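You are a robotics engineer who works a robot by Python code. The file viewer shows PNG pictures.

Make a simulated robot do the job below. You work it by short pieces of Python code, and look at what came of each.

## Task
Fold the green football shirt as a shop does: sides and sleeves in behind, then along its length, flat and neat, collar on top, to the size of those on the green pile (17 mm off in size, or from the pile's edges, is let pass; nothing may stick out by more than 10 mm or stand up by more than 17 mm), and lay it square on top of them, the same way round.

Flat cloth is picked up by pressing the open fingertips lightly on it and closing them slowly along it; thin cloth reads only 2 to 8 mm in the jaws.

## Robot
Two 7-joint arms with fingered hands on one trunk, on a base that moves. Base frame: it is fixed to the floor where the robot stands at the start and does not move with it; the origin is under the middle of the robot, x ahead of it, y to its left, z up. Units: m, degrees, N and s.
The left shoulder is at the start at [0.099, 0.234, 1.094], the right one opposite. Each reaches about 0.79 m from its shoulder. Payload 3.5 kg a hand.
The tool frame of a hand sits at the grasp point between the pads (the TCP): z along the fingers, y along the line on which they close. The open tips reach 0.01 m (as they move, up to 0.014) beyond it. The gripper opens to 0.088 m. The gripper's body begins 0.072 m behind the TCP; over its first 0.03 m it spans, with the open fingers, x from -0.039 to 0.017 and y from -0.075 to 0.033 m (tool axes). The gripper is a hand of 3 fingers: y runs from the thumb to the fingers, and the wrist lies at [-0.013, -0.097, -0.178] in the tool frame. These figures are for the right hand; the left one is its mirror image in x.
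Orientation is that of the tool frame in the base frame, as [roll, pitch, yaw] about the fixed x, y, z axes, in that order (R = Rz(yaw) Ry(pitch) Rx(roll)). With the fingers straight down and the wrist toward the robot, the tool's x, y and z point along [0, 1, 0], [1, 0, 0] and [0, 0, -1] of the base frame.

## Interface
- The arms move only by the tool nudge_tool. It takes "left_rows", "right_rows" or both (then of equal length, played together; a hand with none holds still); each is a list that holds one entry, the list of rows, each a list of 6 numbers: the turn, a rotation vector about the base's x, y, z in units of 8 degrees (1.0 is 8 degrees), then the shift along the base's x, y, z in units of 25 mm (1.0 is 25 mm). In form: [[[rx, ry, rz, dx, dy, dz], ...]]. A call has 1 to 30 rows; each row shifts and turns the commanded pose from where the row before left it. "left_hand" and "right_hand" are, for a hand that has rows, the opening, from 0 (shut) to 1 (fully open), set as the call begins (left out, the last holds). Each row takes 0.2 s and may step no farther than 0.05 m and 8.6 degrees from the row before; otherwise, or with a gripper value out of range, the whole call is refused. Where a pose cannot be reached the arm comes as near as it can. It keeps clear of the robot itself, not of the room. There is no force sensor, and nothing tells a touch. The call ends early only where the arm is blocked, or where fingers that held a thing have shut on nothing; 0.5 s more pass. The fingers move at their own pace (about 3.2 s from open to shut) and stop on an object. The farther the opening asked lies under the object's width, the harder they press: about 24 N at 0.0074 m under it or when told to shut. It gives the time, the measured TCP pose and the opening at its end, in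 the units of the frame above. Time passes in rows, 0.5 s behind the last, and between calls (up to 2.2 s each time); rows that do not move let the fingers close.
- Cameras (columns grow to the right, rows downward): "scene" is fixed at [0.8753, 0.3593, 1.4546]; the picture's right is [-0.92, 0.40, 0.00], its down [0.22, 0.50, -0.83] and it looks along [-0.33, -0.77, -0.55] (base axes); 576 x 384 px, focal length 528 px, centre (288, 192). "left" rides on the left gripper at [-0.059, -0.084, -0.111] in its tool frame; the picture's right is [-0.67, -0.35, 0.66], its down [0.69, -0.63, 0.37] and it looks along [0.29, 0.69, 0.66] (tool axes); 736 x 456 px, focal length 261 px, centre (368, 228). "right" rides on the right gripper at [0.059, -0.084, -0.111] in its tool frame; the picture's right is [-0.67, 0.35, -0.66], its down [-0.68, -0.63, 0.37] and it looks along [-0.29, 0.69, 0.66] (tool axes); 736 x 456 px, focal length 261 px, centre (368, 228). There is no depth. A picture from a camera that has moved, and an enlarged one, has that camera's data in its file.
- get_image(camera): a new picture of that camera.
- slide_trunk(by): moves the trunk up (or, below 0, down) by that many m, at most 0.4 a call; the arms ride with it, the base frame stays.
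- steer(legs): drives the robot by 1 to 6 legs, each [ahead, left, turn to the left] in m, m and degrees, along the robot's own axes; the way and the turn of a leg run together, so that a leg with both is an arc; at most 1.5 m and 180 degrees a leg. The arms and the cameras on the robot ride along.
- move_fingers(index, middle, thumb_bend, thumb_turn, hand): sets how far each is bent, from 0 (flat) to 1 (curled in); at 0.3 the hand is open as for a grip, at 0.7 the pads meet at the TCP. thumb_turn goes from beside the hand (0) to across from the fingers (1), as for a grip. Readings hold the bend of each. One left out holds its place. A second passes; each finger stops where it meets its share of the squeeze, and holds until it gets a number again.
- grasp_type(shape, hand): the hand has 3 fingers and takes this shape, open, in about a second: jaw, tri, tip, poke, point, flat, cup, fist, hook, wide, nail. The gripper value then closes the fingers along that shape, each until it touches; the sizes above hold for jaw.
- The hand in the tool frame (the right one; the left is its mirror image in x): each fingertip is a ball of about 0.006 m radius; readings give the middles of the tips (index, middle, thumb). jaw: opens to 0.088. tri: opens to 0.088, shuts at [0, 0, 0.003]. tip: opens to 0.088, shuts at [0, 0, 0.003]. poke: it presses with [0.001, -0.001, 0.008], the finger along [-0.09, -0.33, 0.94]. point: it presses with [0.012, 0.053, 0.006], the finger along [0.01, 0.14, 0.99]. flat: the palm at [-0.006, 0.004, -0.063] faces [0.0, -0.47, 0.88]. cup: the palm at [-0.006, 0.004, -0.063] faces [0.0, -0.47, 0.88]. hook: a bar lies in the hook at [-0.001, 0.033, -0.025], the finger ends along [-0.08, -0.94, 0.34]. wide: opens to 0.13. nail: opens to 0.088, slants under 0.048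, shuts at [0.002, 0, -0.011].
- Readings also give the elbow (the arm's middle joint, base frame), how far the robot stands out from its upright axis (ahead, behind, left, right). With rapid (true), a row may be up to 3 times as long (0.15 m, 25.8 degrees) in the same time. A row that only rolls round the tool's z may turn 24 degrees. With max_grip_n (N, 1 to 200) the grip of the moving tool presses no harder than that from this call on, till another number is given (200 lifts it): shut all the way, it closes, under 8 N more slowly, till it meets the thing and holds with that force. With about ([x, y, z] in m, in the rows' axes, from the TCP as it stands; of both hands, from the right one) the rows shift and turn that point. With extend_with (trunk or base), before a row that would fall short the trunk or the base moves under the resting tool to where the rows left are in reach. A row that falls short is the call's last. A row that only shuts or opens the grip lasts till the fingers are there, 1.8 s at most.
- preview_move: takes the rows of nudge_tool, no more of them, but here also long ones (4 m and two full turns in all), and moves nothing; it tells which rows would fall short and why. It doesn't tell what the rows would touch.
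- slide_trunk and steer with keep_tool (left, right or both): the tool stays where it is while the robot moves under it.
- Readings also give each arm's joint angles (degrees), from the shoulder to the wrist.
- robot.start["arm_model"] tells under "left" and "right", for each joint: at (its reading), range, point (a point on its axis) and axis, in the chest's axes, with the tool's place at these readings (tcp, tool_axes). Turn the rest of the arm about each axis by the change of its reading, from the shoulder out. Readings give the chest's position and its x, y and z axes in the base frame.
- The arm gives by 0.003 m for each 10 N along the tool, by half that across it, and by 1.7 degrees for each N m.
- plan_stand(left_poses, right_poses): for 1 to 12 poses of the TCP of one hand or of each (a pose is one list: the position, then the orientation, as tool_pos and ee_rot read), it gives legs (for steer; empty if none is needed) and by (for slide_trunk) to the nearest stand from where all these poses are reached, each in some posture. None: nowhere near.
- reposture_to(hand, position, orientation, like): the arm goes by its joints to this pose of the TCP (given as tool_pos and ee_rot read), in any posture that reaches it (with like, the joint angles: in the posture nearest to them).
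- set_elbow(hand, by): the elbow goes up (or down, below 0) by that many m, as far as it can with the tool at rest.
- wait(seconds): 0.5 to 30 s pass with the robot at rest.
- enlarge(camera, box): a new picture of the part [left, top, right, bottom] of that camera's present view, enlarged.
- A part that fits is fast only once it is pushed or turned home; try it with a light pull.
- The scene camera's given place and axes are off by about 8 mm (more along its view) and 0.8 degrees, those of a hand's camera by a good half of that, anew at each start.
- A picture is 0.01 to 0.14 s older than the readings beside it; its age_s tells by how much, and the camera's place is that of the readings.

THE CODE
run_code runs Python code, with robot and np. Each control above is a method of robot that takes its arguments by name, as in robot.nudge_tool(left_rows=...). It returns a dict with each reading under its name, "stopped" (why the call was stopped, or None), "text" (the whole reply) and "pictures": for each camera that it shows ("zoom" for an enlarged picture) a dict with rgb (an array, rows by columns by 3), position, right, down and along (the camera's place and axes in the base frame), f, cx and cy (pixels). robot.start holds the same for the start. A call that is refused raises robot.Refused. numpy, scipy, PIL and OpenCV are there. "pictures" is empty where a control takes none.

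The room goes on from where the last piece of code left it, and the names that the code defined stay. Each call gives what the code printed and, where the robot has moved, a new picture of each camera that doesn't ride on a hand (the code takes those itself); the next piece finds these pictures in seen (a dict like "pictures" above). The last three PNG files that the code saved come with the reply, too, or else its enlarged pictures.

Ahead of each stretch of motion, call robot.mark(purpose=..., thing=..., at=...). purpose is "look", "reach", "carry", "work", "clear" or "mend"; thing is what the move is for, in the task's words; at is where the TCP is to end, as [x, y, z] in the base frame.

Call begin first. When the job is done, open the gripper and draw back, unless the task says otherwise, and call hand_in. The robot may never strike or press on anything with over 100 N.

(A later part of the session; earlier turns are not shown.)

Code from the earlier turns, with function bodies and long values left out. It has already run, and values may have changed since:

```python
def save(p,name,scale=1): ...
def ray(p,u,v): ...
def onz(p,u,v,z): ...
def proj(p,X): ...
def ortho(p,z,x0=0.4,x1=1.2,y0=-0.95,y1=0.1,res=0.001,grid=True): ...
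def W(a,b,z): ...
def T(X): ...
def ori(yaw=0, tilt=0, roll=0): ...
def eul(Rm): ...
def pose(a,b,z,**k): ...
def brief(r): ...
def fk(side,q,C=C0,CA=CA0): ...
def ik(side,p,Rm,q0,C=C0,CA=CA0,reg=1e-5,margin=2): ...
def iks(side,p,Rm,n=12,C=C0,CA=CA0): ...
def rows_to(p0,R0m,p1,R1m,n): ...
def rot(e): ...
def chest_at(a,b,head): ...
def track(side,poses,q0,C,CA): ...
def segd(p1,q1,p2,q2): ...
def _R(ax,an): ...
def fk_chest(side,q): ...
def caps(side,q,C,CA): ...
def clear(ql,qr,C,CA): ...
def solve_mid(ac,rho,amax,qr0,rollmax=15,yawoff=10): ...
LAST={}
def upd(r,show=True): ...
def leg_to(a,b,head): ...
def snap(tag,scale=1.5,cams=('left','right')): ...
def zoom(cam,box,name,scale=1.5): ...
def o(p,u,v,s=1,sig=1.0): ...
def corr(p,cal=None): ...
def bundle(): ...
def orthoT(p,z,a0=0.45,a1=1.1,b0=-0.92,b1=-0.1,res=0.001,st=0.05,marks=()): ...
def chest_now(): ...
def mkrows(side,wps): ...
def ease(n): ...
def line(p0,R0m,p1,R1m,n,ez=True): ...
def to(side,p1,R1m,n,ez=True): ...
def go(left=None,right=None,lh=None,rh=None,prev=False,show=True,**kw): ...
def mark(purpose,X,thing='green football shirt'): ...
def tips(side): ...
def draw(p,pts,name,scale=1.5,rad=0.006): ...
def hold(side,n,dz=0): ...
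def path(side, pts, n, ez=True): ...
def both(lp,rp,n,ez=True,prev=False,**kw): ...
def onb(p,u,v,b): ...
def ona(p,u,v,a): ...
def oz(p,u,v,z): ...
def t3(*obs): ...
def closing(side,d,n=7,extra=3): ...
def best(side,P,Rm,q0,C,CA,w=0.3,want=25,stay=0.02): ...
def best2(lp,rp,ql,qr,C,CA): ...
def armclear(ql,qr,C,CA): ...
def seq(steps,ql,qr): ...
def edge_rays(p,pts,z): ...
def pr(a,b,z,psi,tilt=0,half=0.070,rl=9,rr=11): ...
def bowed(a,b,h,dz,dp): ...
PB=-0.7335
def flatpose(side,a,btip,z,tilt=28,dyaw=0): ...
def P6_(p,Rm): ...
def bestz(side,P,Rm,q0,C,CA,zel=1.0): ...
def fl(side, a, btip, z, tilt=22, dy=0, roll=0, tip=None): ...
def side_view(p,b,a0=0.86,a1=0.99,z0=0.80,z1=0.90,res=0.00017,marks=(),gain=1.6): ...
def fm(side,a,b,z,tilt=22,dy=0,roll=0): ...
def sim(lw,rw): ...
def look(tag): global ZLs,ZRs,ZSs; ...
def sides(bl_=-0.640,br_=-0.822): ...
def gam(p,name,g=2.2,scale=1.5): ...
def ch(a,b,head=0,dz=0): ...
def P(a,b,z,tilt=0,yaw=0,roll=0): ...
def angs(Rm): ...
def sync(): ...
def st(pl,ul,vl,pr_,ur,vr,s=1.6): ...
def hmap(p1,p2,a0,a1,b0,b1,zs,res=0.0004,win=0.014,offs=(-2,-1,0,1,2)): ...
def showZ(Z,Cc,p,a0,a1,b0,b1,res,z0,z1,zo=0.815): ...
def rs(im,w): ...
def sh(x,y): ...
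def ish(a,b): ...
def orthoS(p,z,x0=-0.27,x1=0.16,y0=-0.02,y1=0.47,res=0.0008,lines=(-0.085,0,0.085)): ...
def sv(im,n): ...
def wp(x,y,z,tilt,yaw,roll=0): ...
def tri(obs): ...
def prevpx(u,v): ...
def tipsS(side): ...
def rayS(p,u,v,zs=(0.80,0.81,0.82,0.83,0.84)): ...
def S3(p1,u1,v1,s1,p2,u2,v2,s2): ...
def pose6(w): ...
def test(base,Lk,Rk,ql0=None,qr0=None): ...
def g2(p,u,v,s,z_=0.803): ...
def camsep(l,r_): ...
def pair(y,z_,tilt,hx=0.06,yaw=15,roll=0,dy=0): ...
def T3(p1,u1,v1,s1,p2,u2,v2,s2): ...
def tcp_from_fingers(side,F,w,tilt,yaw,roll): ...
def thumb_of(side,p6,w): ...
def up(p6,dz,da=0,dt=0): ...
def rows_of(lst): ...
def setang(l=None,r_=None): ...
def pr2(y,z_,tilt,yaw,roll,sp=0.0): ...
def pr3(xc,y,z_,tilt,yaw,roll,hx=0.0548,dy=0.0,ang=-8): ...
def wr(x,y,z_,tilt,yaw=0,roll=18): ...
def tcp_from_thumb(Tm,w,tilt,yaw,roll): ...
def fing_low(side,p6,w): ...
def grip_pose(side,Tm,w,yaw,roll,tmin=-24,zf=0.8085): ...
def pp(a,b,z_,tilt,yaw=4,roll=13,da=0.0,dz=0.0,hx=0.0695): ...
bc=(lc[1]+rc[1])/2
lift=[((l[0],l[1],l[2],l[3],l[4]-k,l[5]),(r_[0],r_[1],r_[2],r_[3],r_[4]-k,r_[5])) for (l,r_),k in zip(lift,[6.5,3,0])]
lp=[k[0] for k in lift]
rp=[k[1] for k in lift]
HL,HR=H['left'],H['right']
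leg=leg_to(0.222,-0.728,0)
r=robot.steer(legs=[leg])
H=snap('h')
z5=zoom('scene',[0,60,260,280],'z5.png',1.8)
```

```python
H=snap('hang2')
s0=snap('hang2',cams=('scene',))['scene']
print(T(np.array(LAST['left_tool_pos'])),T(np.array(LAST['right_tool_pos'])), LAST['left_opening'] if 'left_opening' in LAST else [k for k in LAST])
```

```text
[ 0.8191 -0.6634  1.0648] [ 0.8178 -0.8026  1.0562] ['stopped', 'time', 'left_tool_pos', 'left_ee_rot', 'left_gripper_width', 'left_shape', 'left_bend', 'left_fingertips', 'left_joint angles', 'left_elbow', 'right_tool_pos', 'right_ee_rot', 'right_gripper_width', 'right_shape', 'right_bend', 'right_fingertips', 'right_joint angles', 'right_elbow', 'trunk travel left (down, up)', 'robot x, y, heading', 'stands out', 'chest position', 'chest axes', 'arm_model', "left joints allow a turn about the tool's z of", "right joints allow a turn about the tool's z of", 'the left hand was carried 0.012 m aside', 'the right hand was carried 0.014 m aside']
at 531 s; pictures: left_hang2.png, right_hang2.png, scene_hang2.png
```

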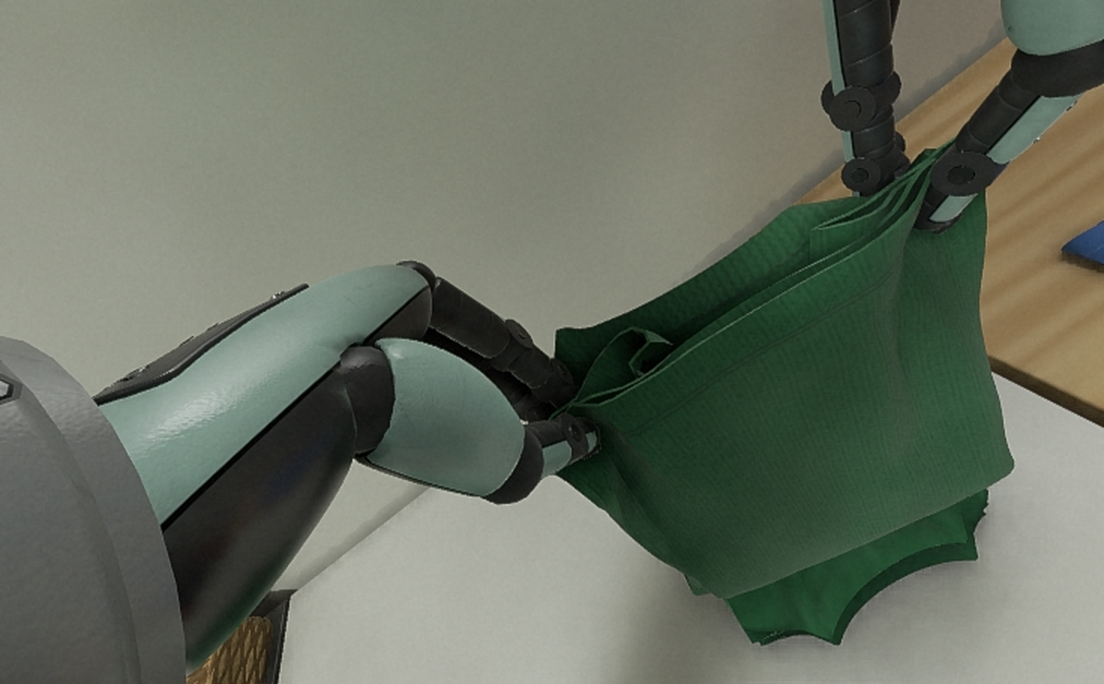

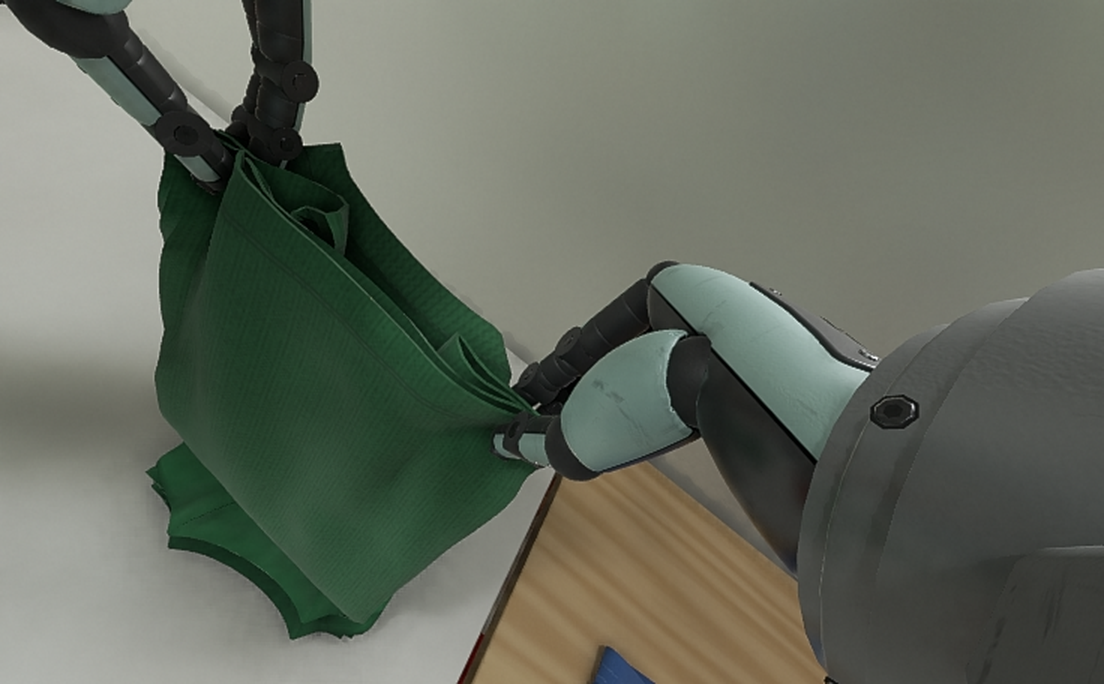

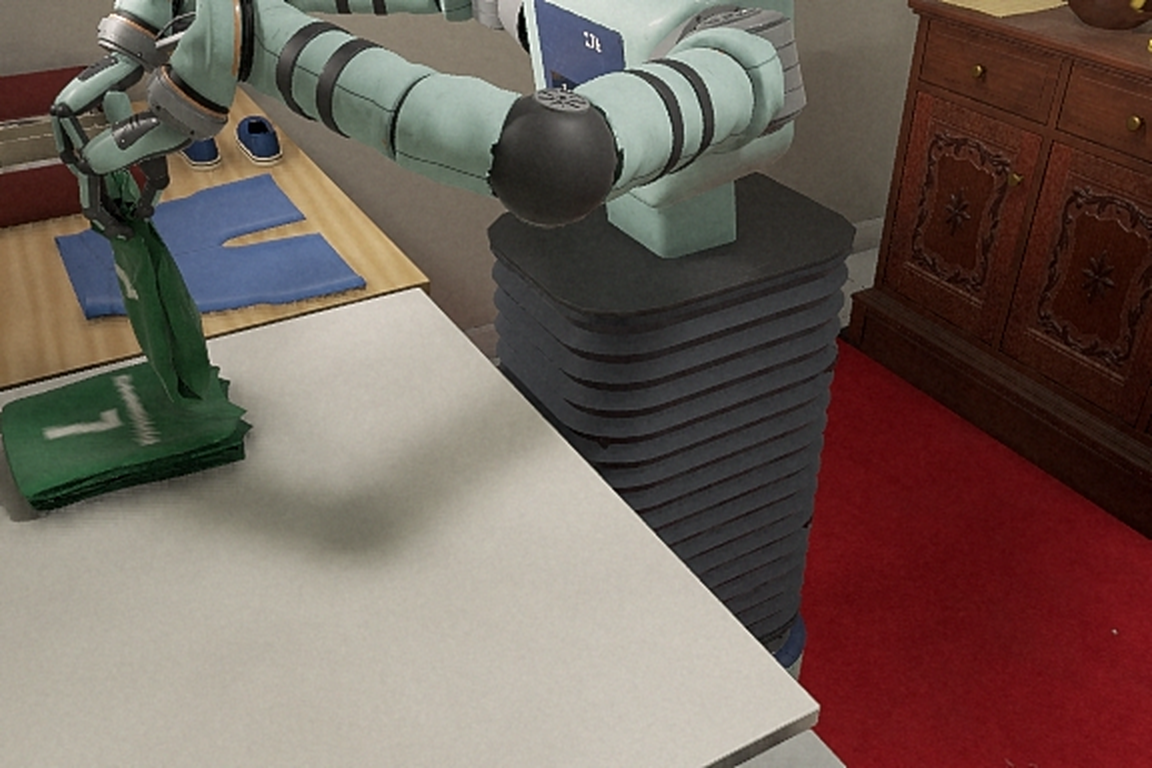

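```python
l1,r1=pp(0.90,PB,1.060,5,dz=0.004); l2,r2=pp(0.985,PB,1.042,7,dz=0.004)
r=both([l1,l2],[r1,r2],14,prev=True)
assert 'every row' in r['text']
robot.mark(purpose='carry',thing='green football shirt',at=[float(x) for x in W(0.985,PB,1.042)])
r=both([l1,l2],[r1,r2],14)
H=snap('lay0')
z6=zoom('scene',[0,60,260,280],'z6.png',1.8)
```

```text
every row is in reach
left fingertips at the last pose, as now bent (base frame): [[1.06, -0.553, 1.045], [1.058, -0.54, 1.042], [1.047, -0.55, 1.045]]
right fingertips at the last pose, as now bent (base frame): [[1.07, -0.68, 1.036], [1.074, -0.694, 1.033], [1.057, -0.687, 1.034]]
t 534.7 stopped None base [0.3065, -0.6976, 6.7]
  left tcp(abz) [ 0.9864 -0.6638  1.0457] [172.8, 12.9, 90.8] w 0.0019 q [97.3, 21.5, -54.9, 27.3, 85.6, -61.7, 41.6]
     tips [[-0.0045, 0.006, 0.0034], [0.0077, 0.0038, 0.0027], [-0.0014, -0.0057, 0.0014]] bend [0.69, 0.71, 0.68, 1.0]
  right tcp(abz) [ 0.984  -0.803   1.0381] [172.8, -12.9, 102.3] w 0.0 q [94.6, 23.8, -52.7, 32.4, 82.7, -62.8, 43.8]
     tips [[0.0052, 0.0021, 0.0037], [-0.0103, 0.0026, 0.0044], [0.0005, -0.0115, 0.0036]] bend [0.7, 0.7, 0.67, 1.0]
   left measured - commanded (mm) [ 1.4  0.2 -0.3] deg [ 0.  -0.  -0.1]
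   right measured - commanded (mm) [-1.   0.   0.1] deg [ 0.  -0.   0.2]
at 536 s; pictures: scene, left_lay0.png, right_lay0.png, z6.png
```

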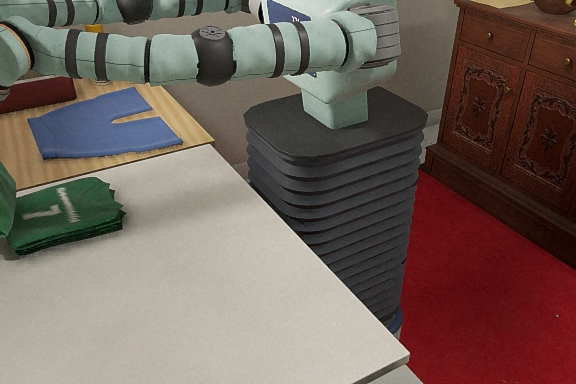

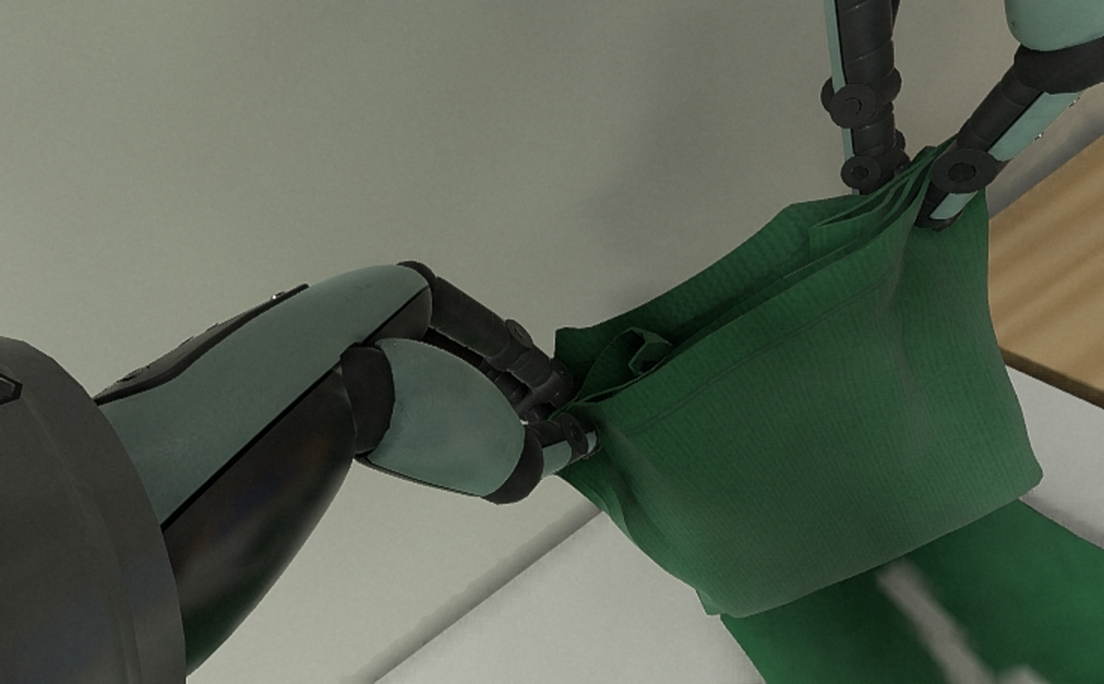

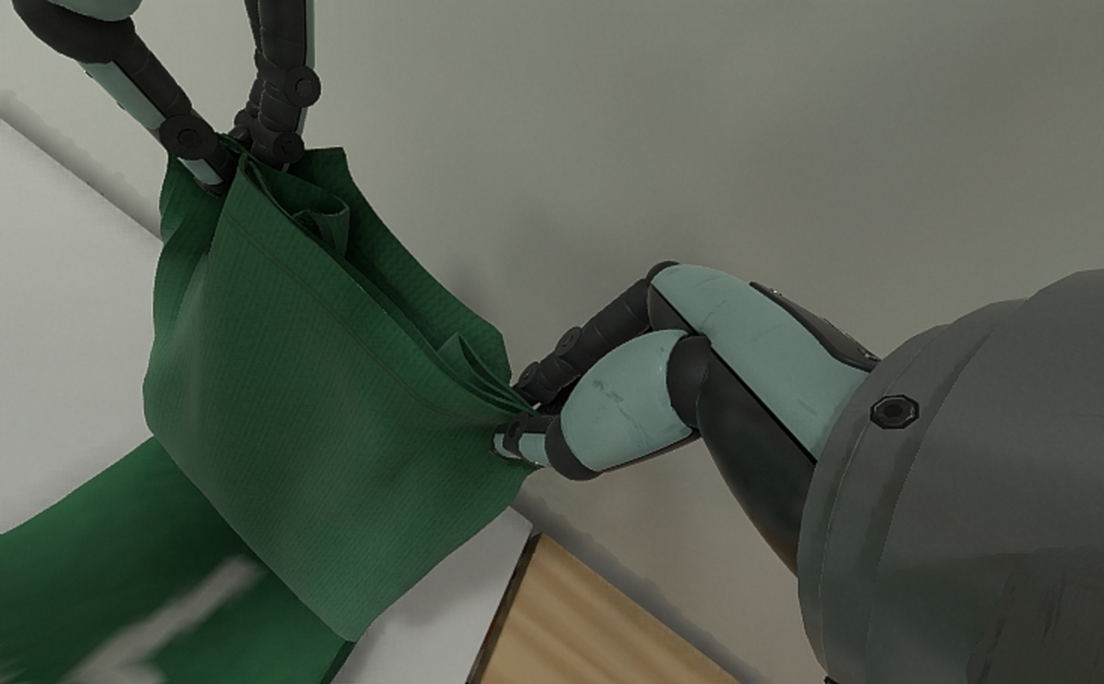

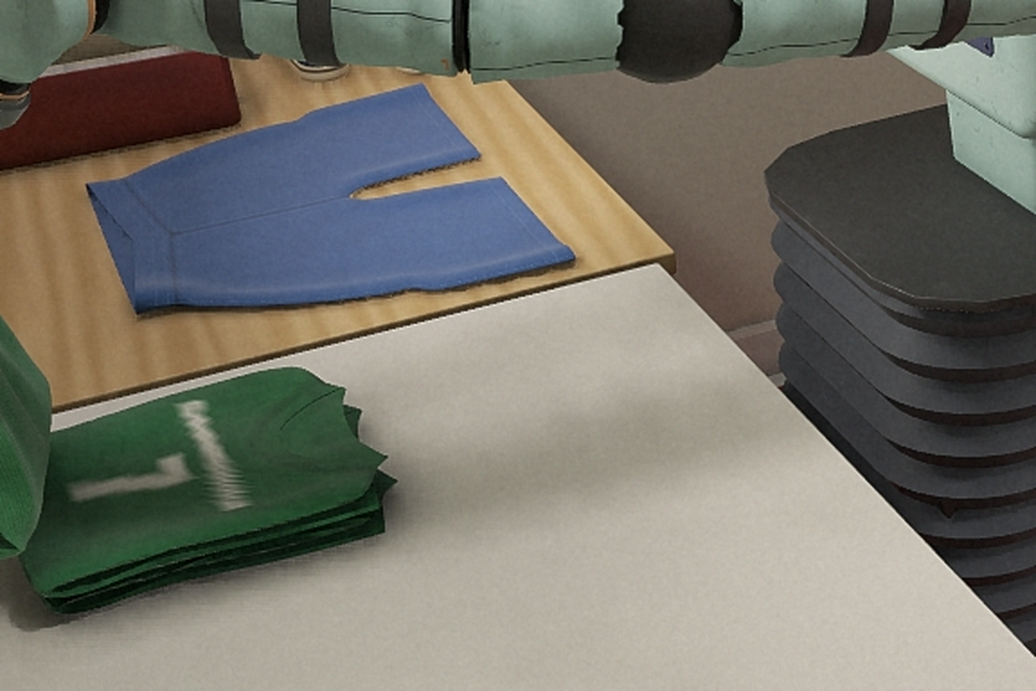

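```python
L_,R_=H['left'],H['right']
print('left corner', T3(L_,708,614,1.5,R_,150,425,1.5))
print('right corner', T3(L_,1040,482,1.5,R_,350,641,1.5))
print('left corner scene+L', T3(L_,708,614,1.5,z6,10,557,1.8))
print('left corner scene+R', T3(R_,148,420,1.5,z6,10,557,1.8))
for nm,p,u,v in [('pile left edge L',L_,722,618),('pile left edge L',L_,762,683),('pile right edge L',L_,1020,500),('pile right L',L_,1103,548),('pile left R',R_,152,436),('pile left R',R_,0,535),('pile right R',R_,345,645),('pile right R',R_,320,683)]:
    print(nm,np.round(oz(p,u/1.5,v/1.5,0.836),4))
zl=zoom('left',[420,260,736,456],'zl.png',1.4)
zr=zoom('right',[0,230,340,456],'zr.png',1.4)
```

```text
left corner ([0.9621, -0.6385, 0.8446], [-0.265, -0.0948], [[2.2, 3.6], [3.8, -2.5]])
right corner ([0.925, -0.8109, 0.8783], [-0.441, -0.085], [[-0.0, -0.0], [-0.0, 0.0]])
left corner scene+L ([0.9669, -0.6414, 0.8613], [-0.2671, -0.0999], [[-3.8, -6.6], [6.0, -0.4]])
left corner scene+R ([0.9646, -0.6423, 0.8601], [-0.2683, -0.0978], [[10.2, -6.3], [8.7, -0.7]])
pile left edge L [ 0.9615 -0.6435  0.836 ]
pile left edge L [ 0.9272 -0.6428  0.836 ]
pile right edge L [ 0.9287 -0.8156  0.836 ]
pile right L [ 0.8991 -0.818   0.836 ]
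pile left R [ 0.9572 -0.6415  0.836 ]
pile left R [ 0.8906 -0.6437  0.836 ]
pile right R [ 0.929  -0.8146  0.836 ]
pile right R [ 0.9102 -0.8149  0.836 ]
at 536 s; pictures: zl.png, zr.png
```

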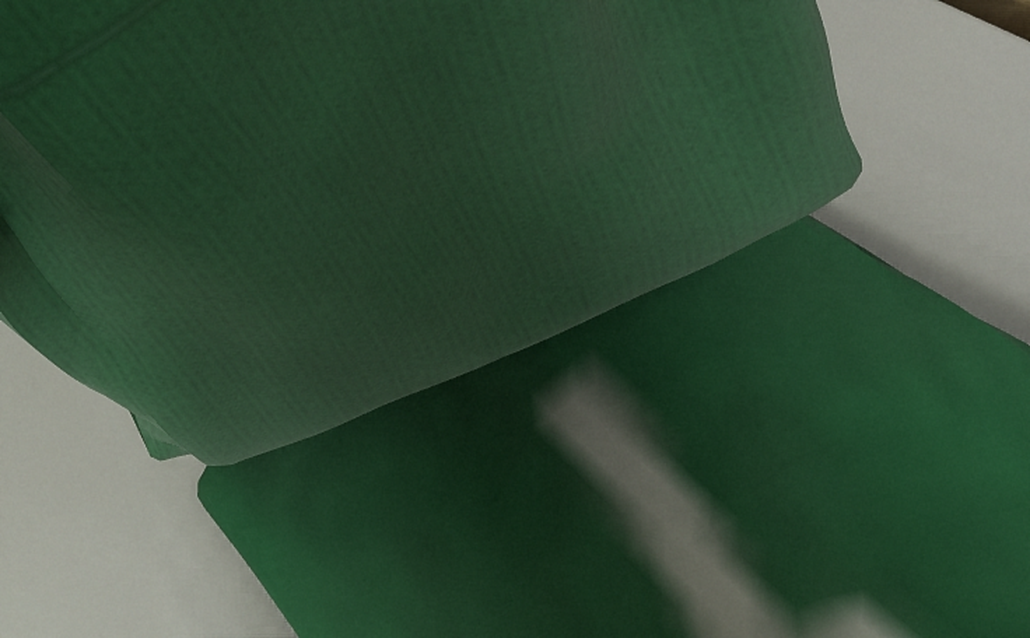

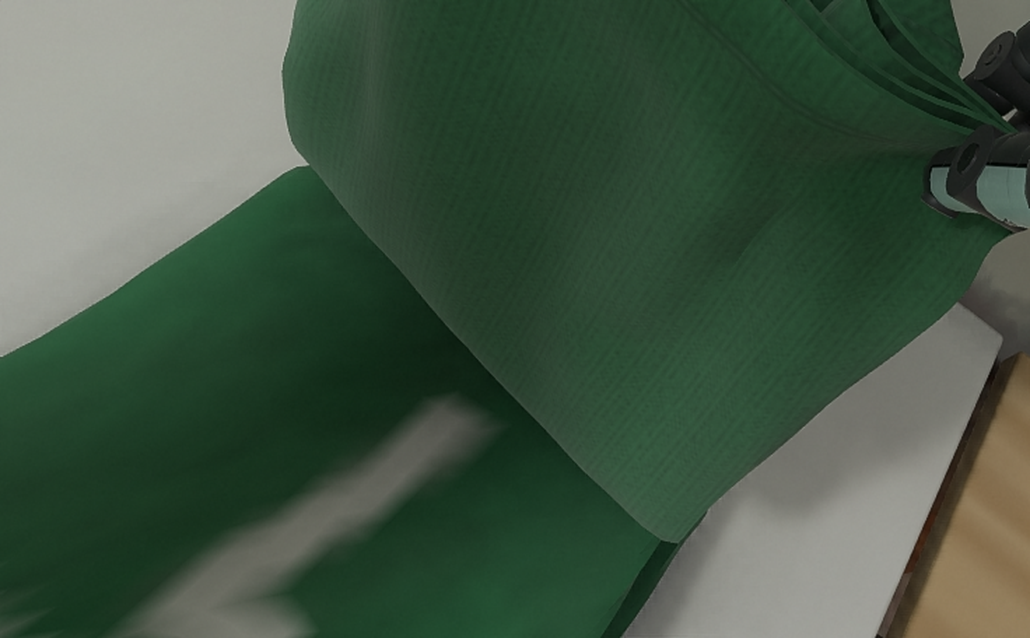

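```python
BC=-0.7355
l1,r1=pp(1.006,BC,1.030,17,dz=0.004,da=-0.002)
l1=up(l1,0,0,-2); r1=up(r1,0,0,2)
r=both([l1],[r1],6,prev=True)
assert 'every row' in r['text']
robot.mark(purpose='carry',thing='green football shirt',at=[float(x) for x in W(1.006,BC,1.030)])
r=both([l1],[r1],6)
print(T(np.array(r['left_elbow'])),T(np.array(r['right_elbow'])))
H=snap('lay1')
z6=zoom('scene',[0,130,160,280],'z6.png',1.5)
```

```text
every row is in reach
left fingertips at the last pose, as now bent (base frame): [[1.079, -0.553, 1.034], [1.077, -0.54, 1.03], [1.067, -0.55, 1.032]]
right fingertips at the last pose, as now bent (base frame): [[1.094, -0.679, 1.024], [1.098, -0.693, 1.022], [1.082, -0.687, 1.02]]
t 538.1 stopped None base [0.3065, -0.6976, 6.7]
  left tcp(abz) [ 1.0033 -0.6653  1.0338] [164.8, 12.6, 88.9] w 0.0 q [93.9, 23.0, -57.4, 32.3, 77.7, -50.5, 42.9]
     tips [[-0.0045, 0.0073, 0.0036], [0.011, 0.0013, 0.002], [-0.0011, -0.0055, 0.001]] bend [0.68, 0.71, 0.68, 1.0]
  right tcp(abz) [ 1.0072 -0.8046  1.0264] [160.7, -12.3, 104.9] w 0.0 q [89.7, 26.4, -55.8, 39.7, 69.6, -46.7, 46.8]
     tips [[0.0051, 0.0024, 0.0043], [-0.0103, 0.0026, 0.0044], [0.0005, -0.0115, 0.0036]] bend [0.69, 0.7, 0.67, 1.0]
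   left measured - commanded (mm) [-0.7  0.7 -0.2] deg [-0.   0.2 -0.2]
   right measured - commanded (mm) [-0.8  0.4  0.4] deg [-0.   0.2  0.1]
[ 0.5992 -0.5001  1.152 ] [ 0.5986 -0.9831  1.136 ]
at 539 s; pictures: scene, left_lay1.png, right_lay1.png, z6.png
```

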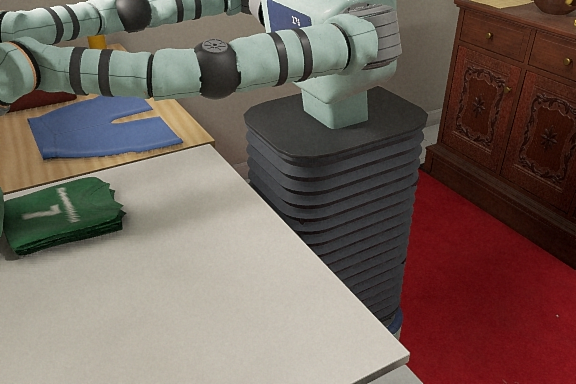

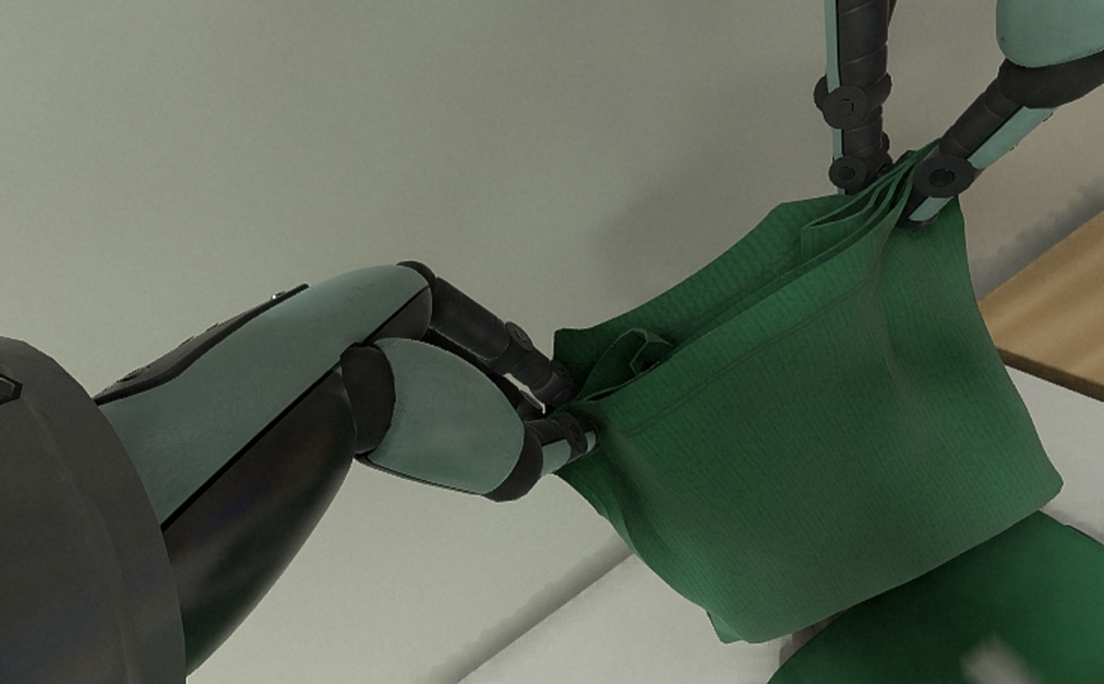

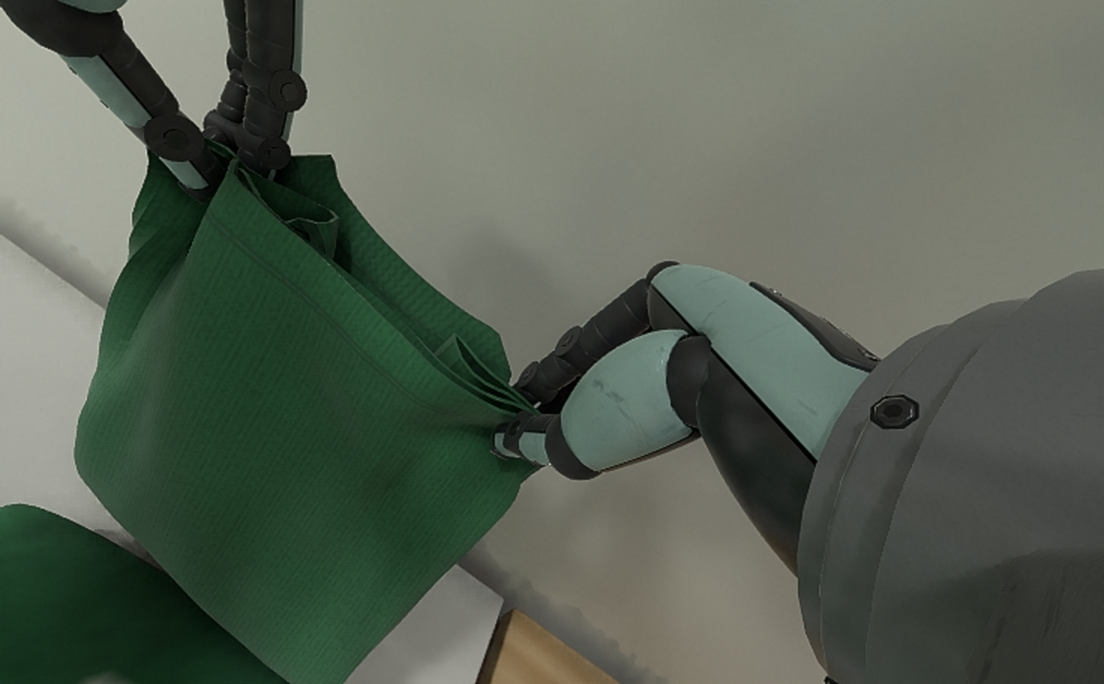

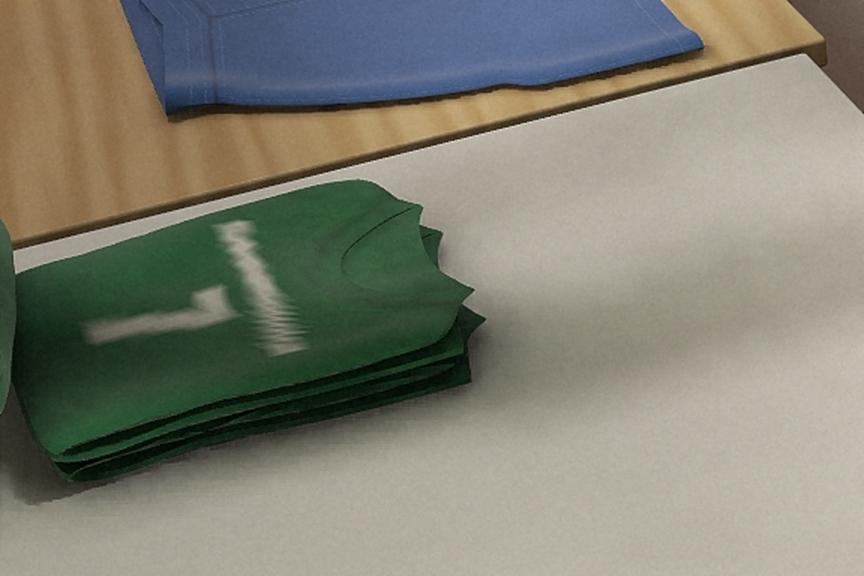

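```python
L_,R_=H['left'],H['right']
print('left corner', T3(L_,740,641,1.5,R_,80,472,1.5))
print('left corner', T3(L_,722,638,1.5,R_,76,455,1.5))
print('right corner', T3(L_,1060,490,1.5,R_,322,700,1.5))
print('left corner scene+L', T3(L_,740,641,1.5,z6,0,412,1.5))
for u,v in [(770,683),(800,652),(845,612),(1040,512)]:
    print('pile far edge L',np.round(oz(L_,u/1.5,v/1.5,0.832),4))
for u,v in [(18,504),(60,517),(160,568)]:
    print('pile far edge R',np.round(oz(R_,u/1.5,v/1.5,0.832),4))
```

```text
left corner ([0.9805, -0.6531, 0.8536], [-0.2765, -0.1152], [[1.6, 2.9], [3.6, -2.0]])
left corner ([0.9841, -0.6461, 0.8577], [-0.2691, -0.1176], [[2.0, 3.6], [4.5, -2.4]])
right corner ([0.9569, -0.8134, 0.865], [-0.4385, -0.117], [[1.3, 1.1], [1.0, -1.3]])
left corner scene+L ([0.9795, -0.6536, 0.8572], [-0.2772, -0.1143], [[1.5, 2.6], [-2.9, 0.0]])
pile far edge L [ 0.9677 -0.6522  0.832 ]
pile far edge L [ 0.971  -0.6751  0.832 ]
pile far edge L [ 0.9738 -0.7077  0.832 ]
pile far edge L [ 0.9631 -0.814   0.832 ]
pile far edge R [ 0.9635 -0.6423  0.832 ]
pile far edge R [ 0.9678 -0.6588  0.832 ]
pile far edge R [ 0.9727 -0.7101  0.832 ]
at 539 s; pictures: none, as the robot has not moved
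```

```python
K=[(1.000,1.013,17,0.004,-0.002),(0.950,0.994,22,0.003,-0.002),(0.882,0.950,30,0.002,-0.003)]
Lk=[];Rk=[]
for a,z,t,dz,da in K:
    l,r_=pp(a,BC,z,t,dz=dz,da=da); Lk.append(l); Rk.append(r_)
r=both(Lk,Rk,14,prev=True)
assert 'every row' in r['text']
robot.mark(purpose='carry',thing='green football shirt',at=[float(x) for x in W(0.882,BC,0.95)])
r=both(Lk,Rk,14)
print(T(np.array(r['left_elbow'])),T(np.array(r['right_elbow'])))
H=snap('lay2')
z6=zoom('scene',[0,110,180,280],'z6.png',1.5)
```

```text
every row is in reach
left fingertips at the last pose, as now bent (base frame): [[0.956, -0.567, 0.953], [0.952, -0.552, 0.949], [0.944, -0.564, 0.948]]
right fingertips at the last pose, as now bent (base frame): [[0.973, -0.693, 0.948], [0.977, -0.707, 0.945], [0.961, -0.7, 0.94]]
t 543.0 stopped None base [0.3065, -0.6976, 6.7]
  left tcp(abz) [ 0.8789 -0.6652  0.9517] [149.6, 11.1, 86.2] w 0.0 q [67.9, 42.6, -60.6, 94.1, 27.2, -59.4, 97.5]
     tips [[-0.0047, 0.0069, 0.004], [0.0107, 0.0018, 0.002], [-0.0023, -0.0062, 0.0003]] bend [0.67, 0.72, 0.69, 1.0]
  right tcp(abz) [ 0.8847 -0.8048  0.949 ] [149.4, -11.4, 107.0] w 0.0 q [64.5, 42.1, -55.9, 93.1, 26.9, -57.5, 92.4]
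     tips [[0.0051, 0.0024, 0.0043], [-0.01, 0.0039, 0.0044], [0.0005, -0.0115, 0.0036]] bend [0.69, 0.7, 0.67, 1.0]
   left measured - commanded (mm) [-0.1  0.8 -0.3] deg [0.2 0.2 0.2]
   right measured - commanded (mm) [-0.3  0.2  1. ] deg [ 0.1  0.1 -0.1]
[ 0.5514 -0.3638  1.056 ] [ 0.5441 -1.0987  1.042 ]
at 543 s; pictures: scene, left_lay2.png, right_lay2.png, z6.png
```

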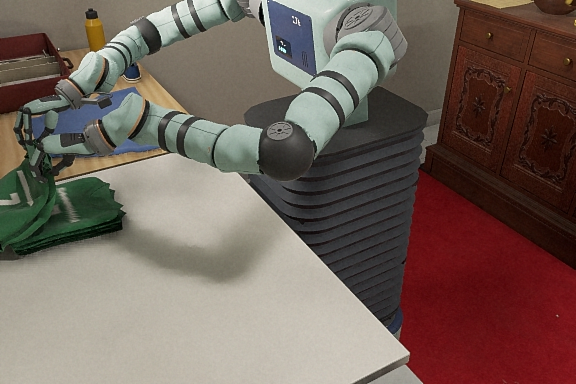

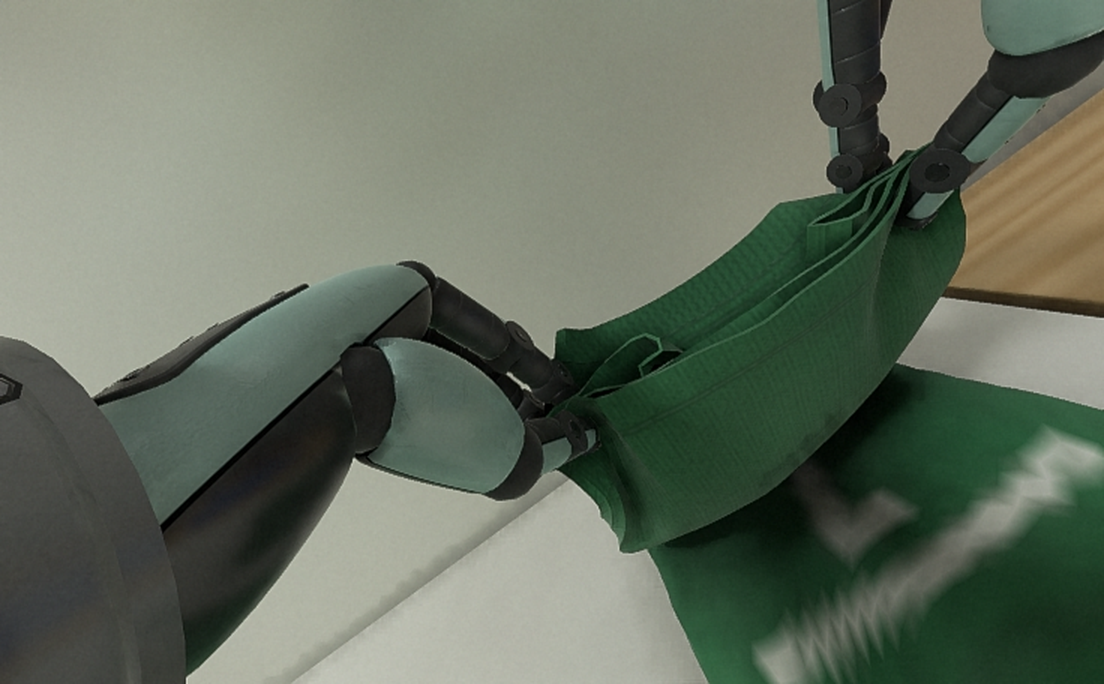

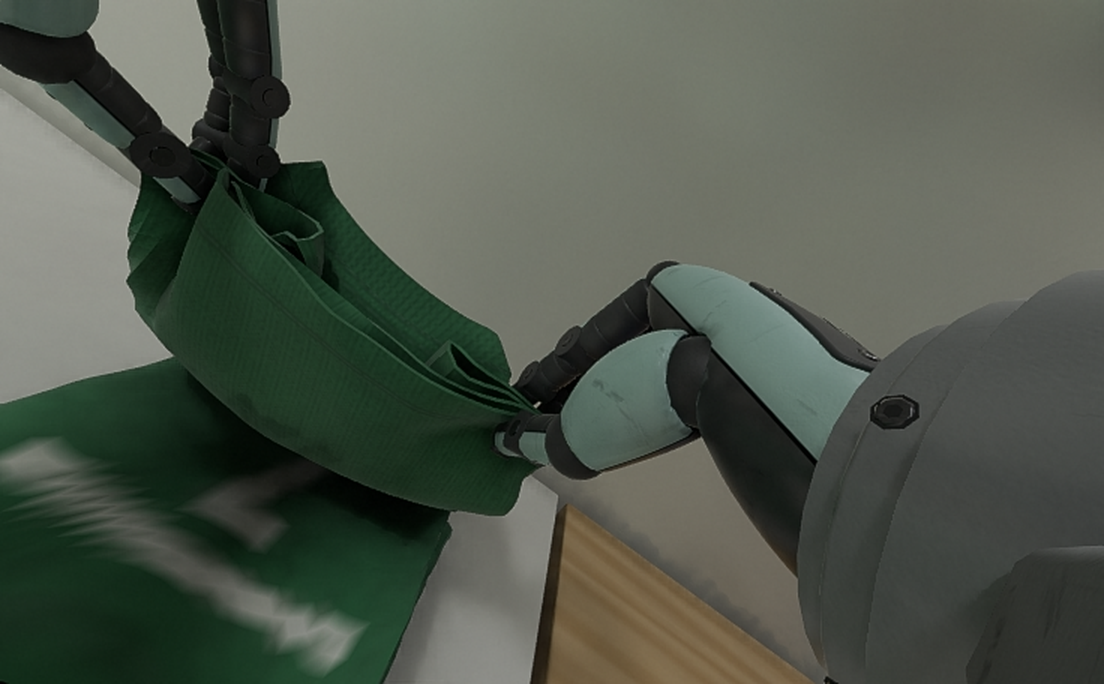

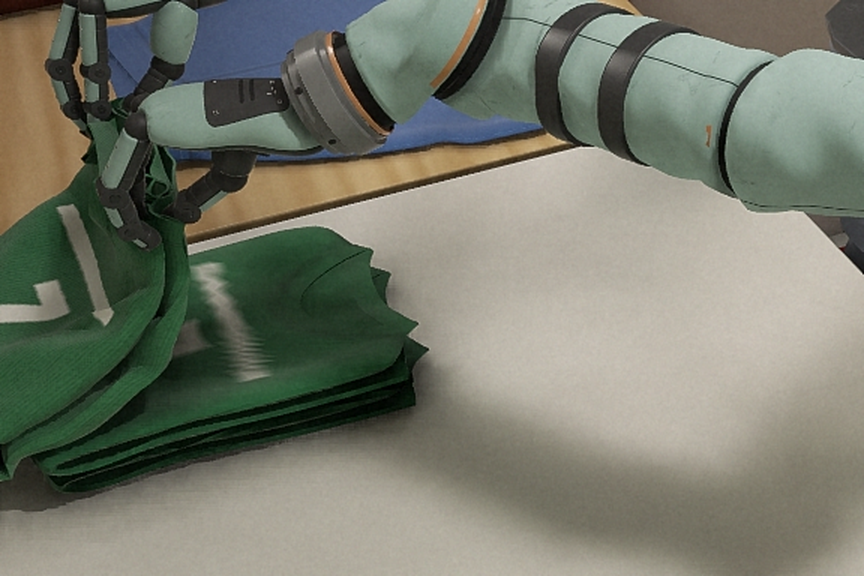

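```python
K=[(0.832,0.906,37,0.001,-0.003),(0.800,0.878,42,0.0,-0.003)]
Lk=[];Rk=[]
for a,z,t,dz,da in K:
    l,r_=pp(a,BC,z,t,dz=dz,da=da); Lk.append(l); Rk.append(r_)
r=both(Lk,Rk,11,prev=True)
assert 'every row' in r['text']
robot.mark(purpose='carry',thing='green football shirt',at=[float(x) for x in W(0.800,BC,0.878)])
r=both(Lk,Rk,11)
print(T(np.array(r['left_elbow'])),T(np.array(r['right_elbow'])))
H=snap('lay3')
z6=zoom('scene',[0,130,160,280],'z6.png',1.5)
```

```text
every row is in reach
left fingertips at the last pose, as now bent (base frame): [[0.874, -0.576, 0.881], [0.871, -0.562, 0.876], [0.863, -0.573, 0.873]]
right fingertips at the last pose, as now bent (base frame): [[0.891, -0.702, 0.878], [0.897, -0.716, 0.877], [0.881, -0.709, 0.868]]
t 546.1 stopped None base [0.3065, -0.6976, 6.7]
  left tcp(abz) [ 0.7963 -0.6655  0.8778] [137.3, 9.9, 83.8] w 0.0 q [46.6, 40.3, -60.5, 106.3, -9.5, -63.0, 111.8]
     tips [[-0.0063, 0.0072, 0.004], [0.0107, 0.0018, 0.002], [-0.0015, -0.0054, 0.0023]] bend [0.66, 0.72, 0.69, 1.0]
  right tcp(abz) [ 0.8021 -0.8045  0.8789] [137.3, -9.5, 109.1] w 0.0 q [43.1, 39.8, -55.3, 105.9, -10.0, -59.0, 106.0]
     tips [[0.0051, 0.0024, 0.0043], [-0.01, 0.0039, 0.0044], [0.0005, -0.0115, 0.0036]] bend [0.69, 0.7, 0.68, 1.0]
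   left measured - commanded (mm) [-0.7  0.5 -0.2] deg [-0.3  0.1  0.1]
   right measured - commanded (mm) [-0.9  0.5  0.9] deg [-0.1 -0.  -0.2]
[ 0.4841 -0.345   0.965 ] [ 0.4726 -1.1167  0.954 ]
at 547 s; pictures: scene, left_lay3.png, right_lay3.png, z6.png
```

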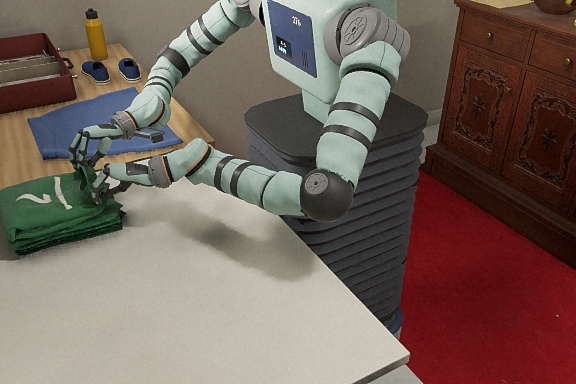

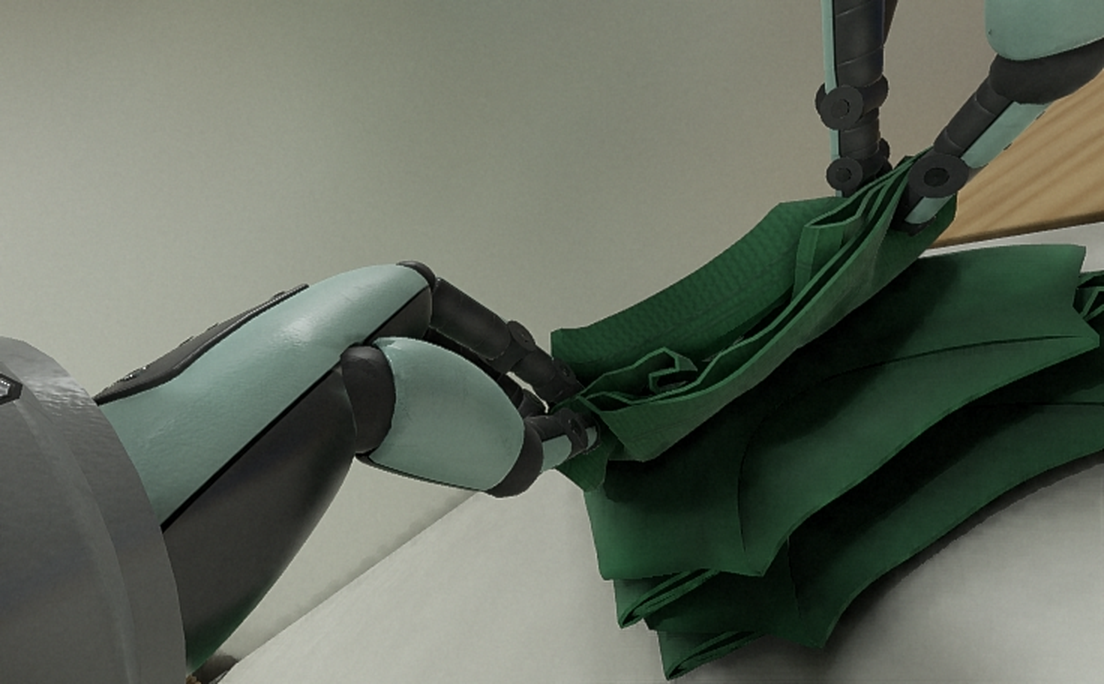

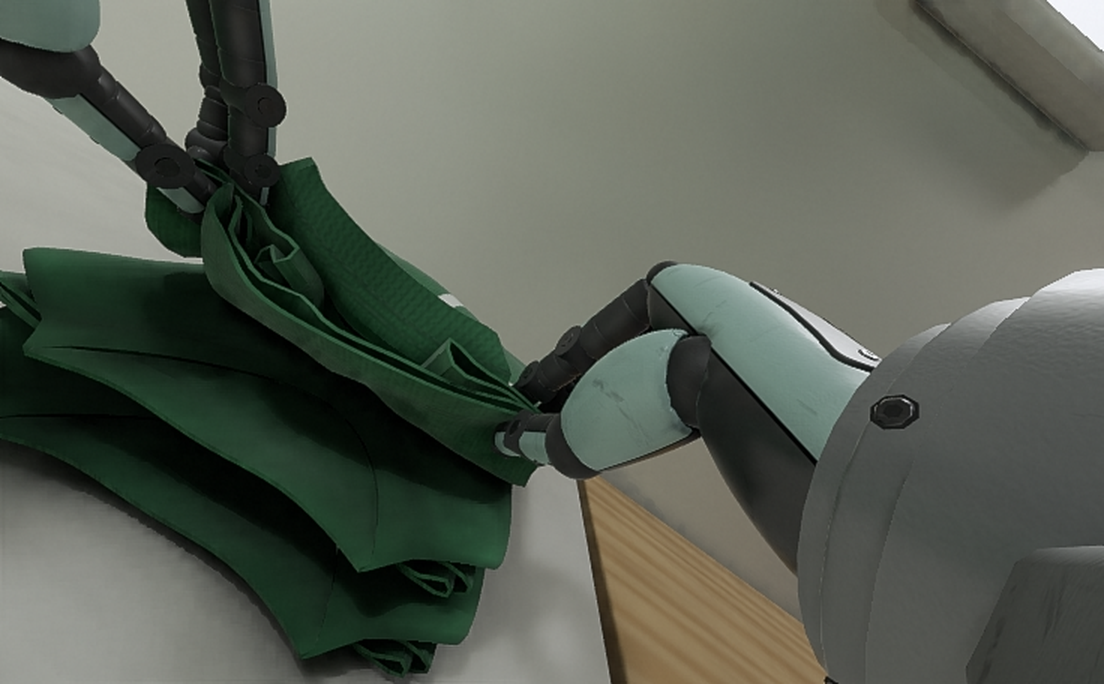

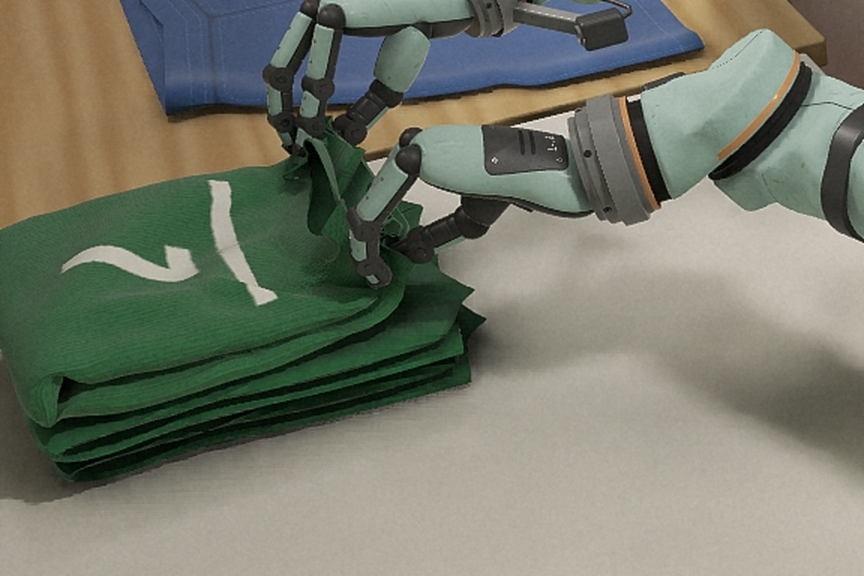

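```python
def onb(p,u,v,b):
    pc=corr(p); d=pc['along']+pc['right']*(u-pc['cx'])/pc['f']+pc['down']*(v-pc['cy'])/pc['f']
    o=T(pc['position']); dd=T(d); t=(b-o[1])/dd[1]; return np.round(o+t*dd,4)
def ona(p,u,v,a):
    pc=corr(p); d=pc['along']+pc['right']*(u-pc['cx'])/pc['f']+pc['down']*(v-pc['cy'])/pc['f']
    o=T(pc['position']); dd=T(d); t=(a-o[0])/dd[0]; return np.round(o+t*dd,4)
z7=zoom('scene',[0,165,96,261],'z7.png',2.4)
print(z7['rgb'].shape, z6['rgb'].shape)
for nm,u,v in [('U bottom left',45,427),('U far left',28,410),('U top left',45,378),('pile top corner',50,455),('pile low corner',72,480),('left edge mid top',230,350),('left edge mid low',230,378),('pile left mid',230,405)]:
    print(nm,onb(z6,u/1.5,v/1.5,-0.644))
L_,R_=H['left'],H['right']
print('collar L', T3(L_,552,331,1.5,R_,283,163,1.5), T3(L_,565,329,1.5,R_,311,158,1.5))
print('collar R', T3(L_,780,203,1.5,R_,497,333,1.5))
print('pile collar L', T3(L_,762,576,1.5,R_,24,354,1.5))
print('pile collar R', T3(L_,1098,345,1.5,R_,360,572,1.5))
print('pile shoulder L', T3(L_,602,578,1.5,R_,24,249,1.5))
print('pile shoulder R', T3(L_,1085,247,1.5,R_,500,568,1.5))
```

```text
(384, 576, 3) (384, 576, 3)
U bottom left [ 0.9617 -0.644   0.848 ]
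U far left [ 0.966  -0.644   0.8597]
U top left [ 0.9549 -0.644   0.8743]
pile top corner [ 0.9637 -0.644   0.8318]
pile low corner [ 0.9585 -0.644   0.8142]
left edge mid top [ 0.8754 -0.644   0.8618]
left edge mid low [ 0.8789 -0.644   0.846 ]
pile left mid [ 0.8823 -0.644   0.8306]
collar L ([0.795, -0.681, 0.903], [-0.3331, 0.0636], [[4.4, 4.9], [3.3, -5.8]]) ([0.7999, -0.6847, 0.9052], [-0.3359, 0.0583], [[-1.3, -1.8], [-1.4, 1.8]])
collar R ([0.8065, -0.7746, 0.8944], [-0.4237, 0.0377], [[-0.3, -0.3], [-0.2, 0.3]])
pile collar L ([0.7508, -0.6883, 0.8286], [-0.3472, 0.1062], [[0.8, 1.1], [1.4, -0.7]])
pile collar R ([0.7548, -0.7862, 0.8266], [-0.4433, 0.0869], [[1.5, 0.8], [0.8, -1.1]])
pile shoulder L ([0.7756, -0.648, 0.8348], [-0.3035, 0.088], [[0.7, 1.4], [1.6, -0.8]])
pile shoulder R ([0.7809, -0.8248, 0.8324], [-0.4773, 0.0551], [[-0.8, -0.4], [-0.3, 0.6]])
at 547 s; pictures: z7.png
```

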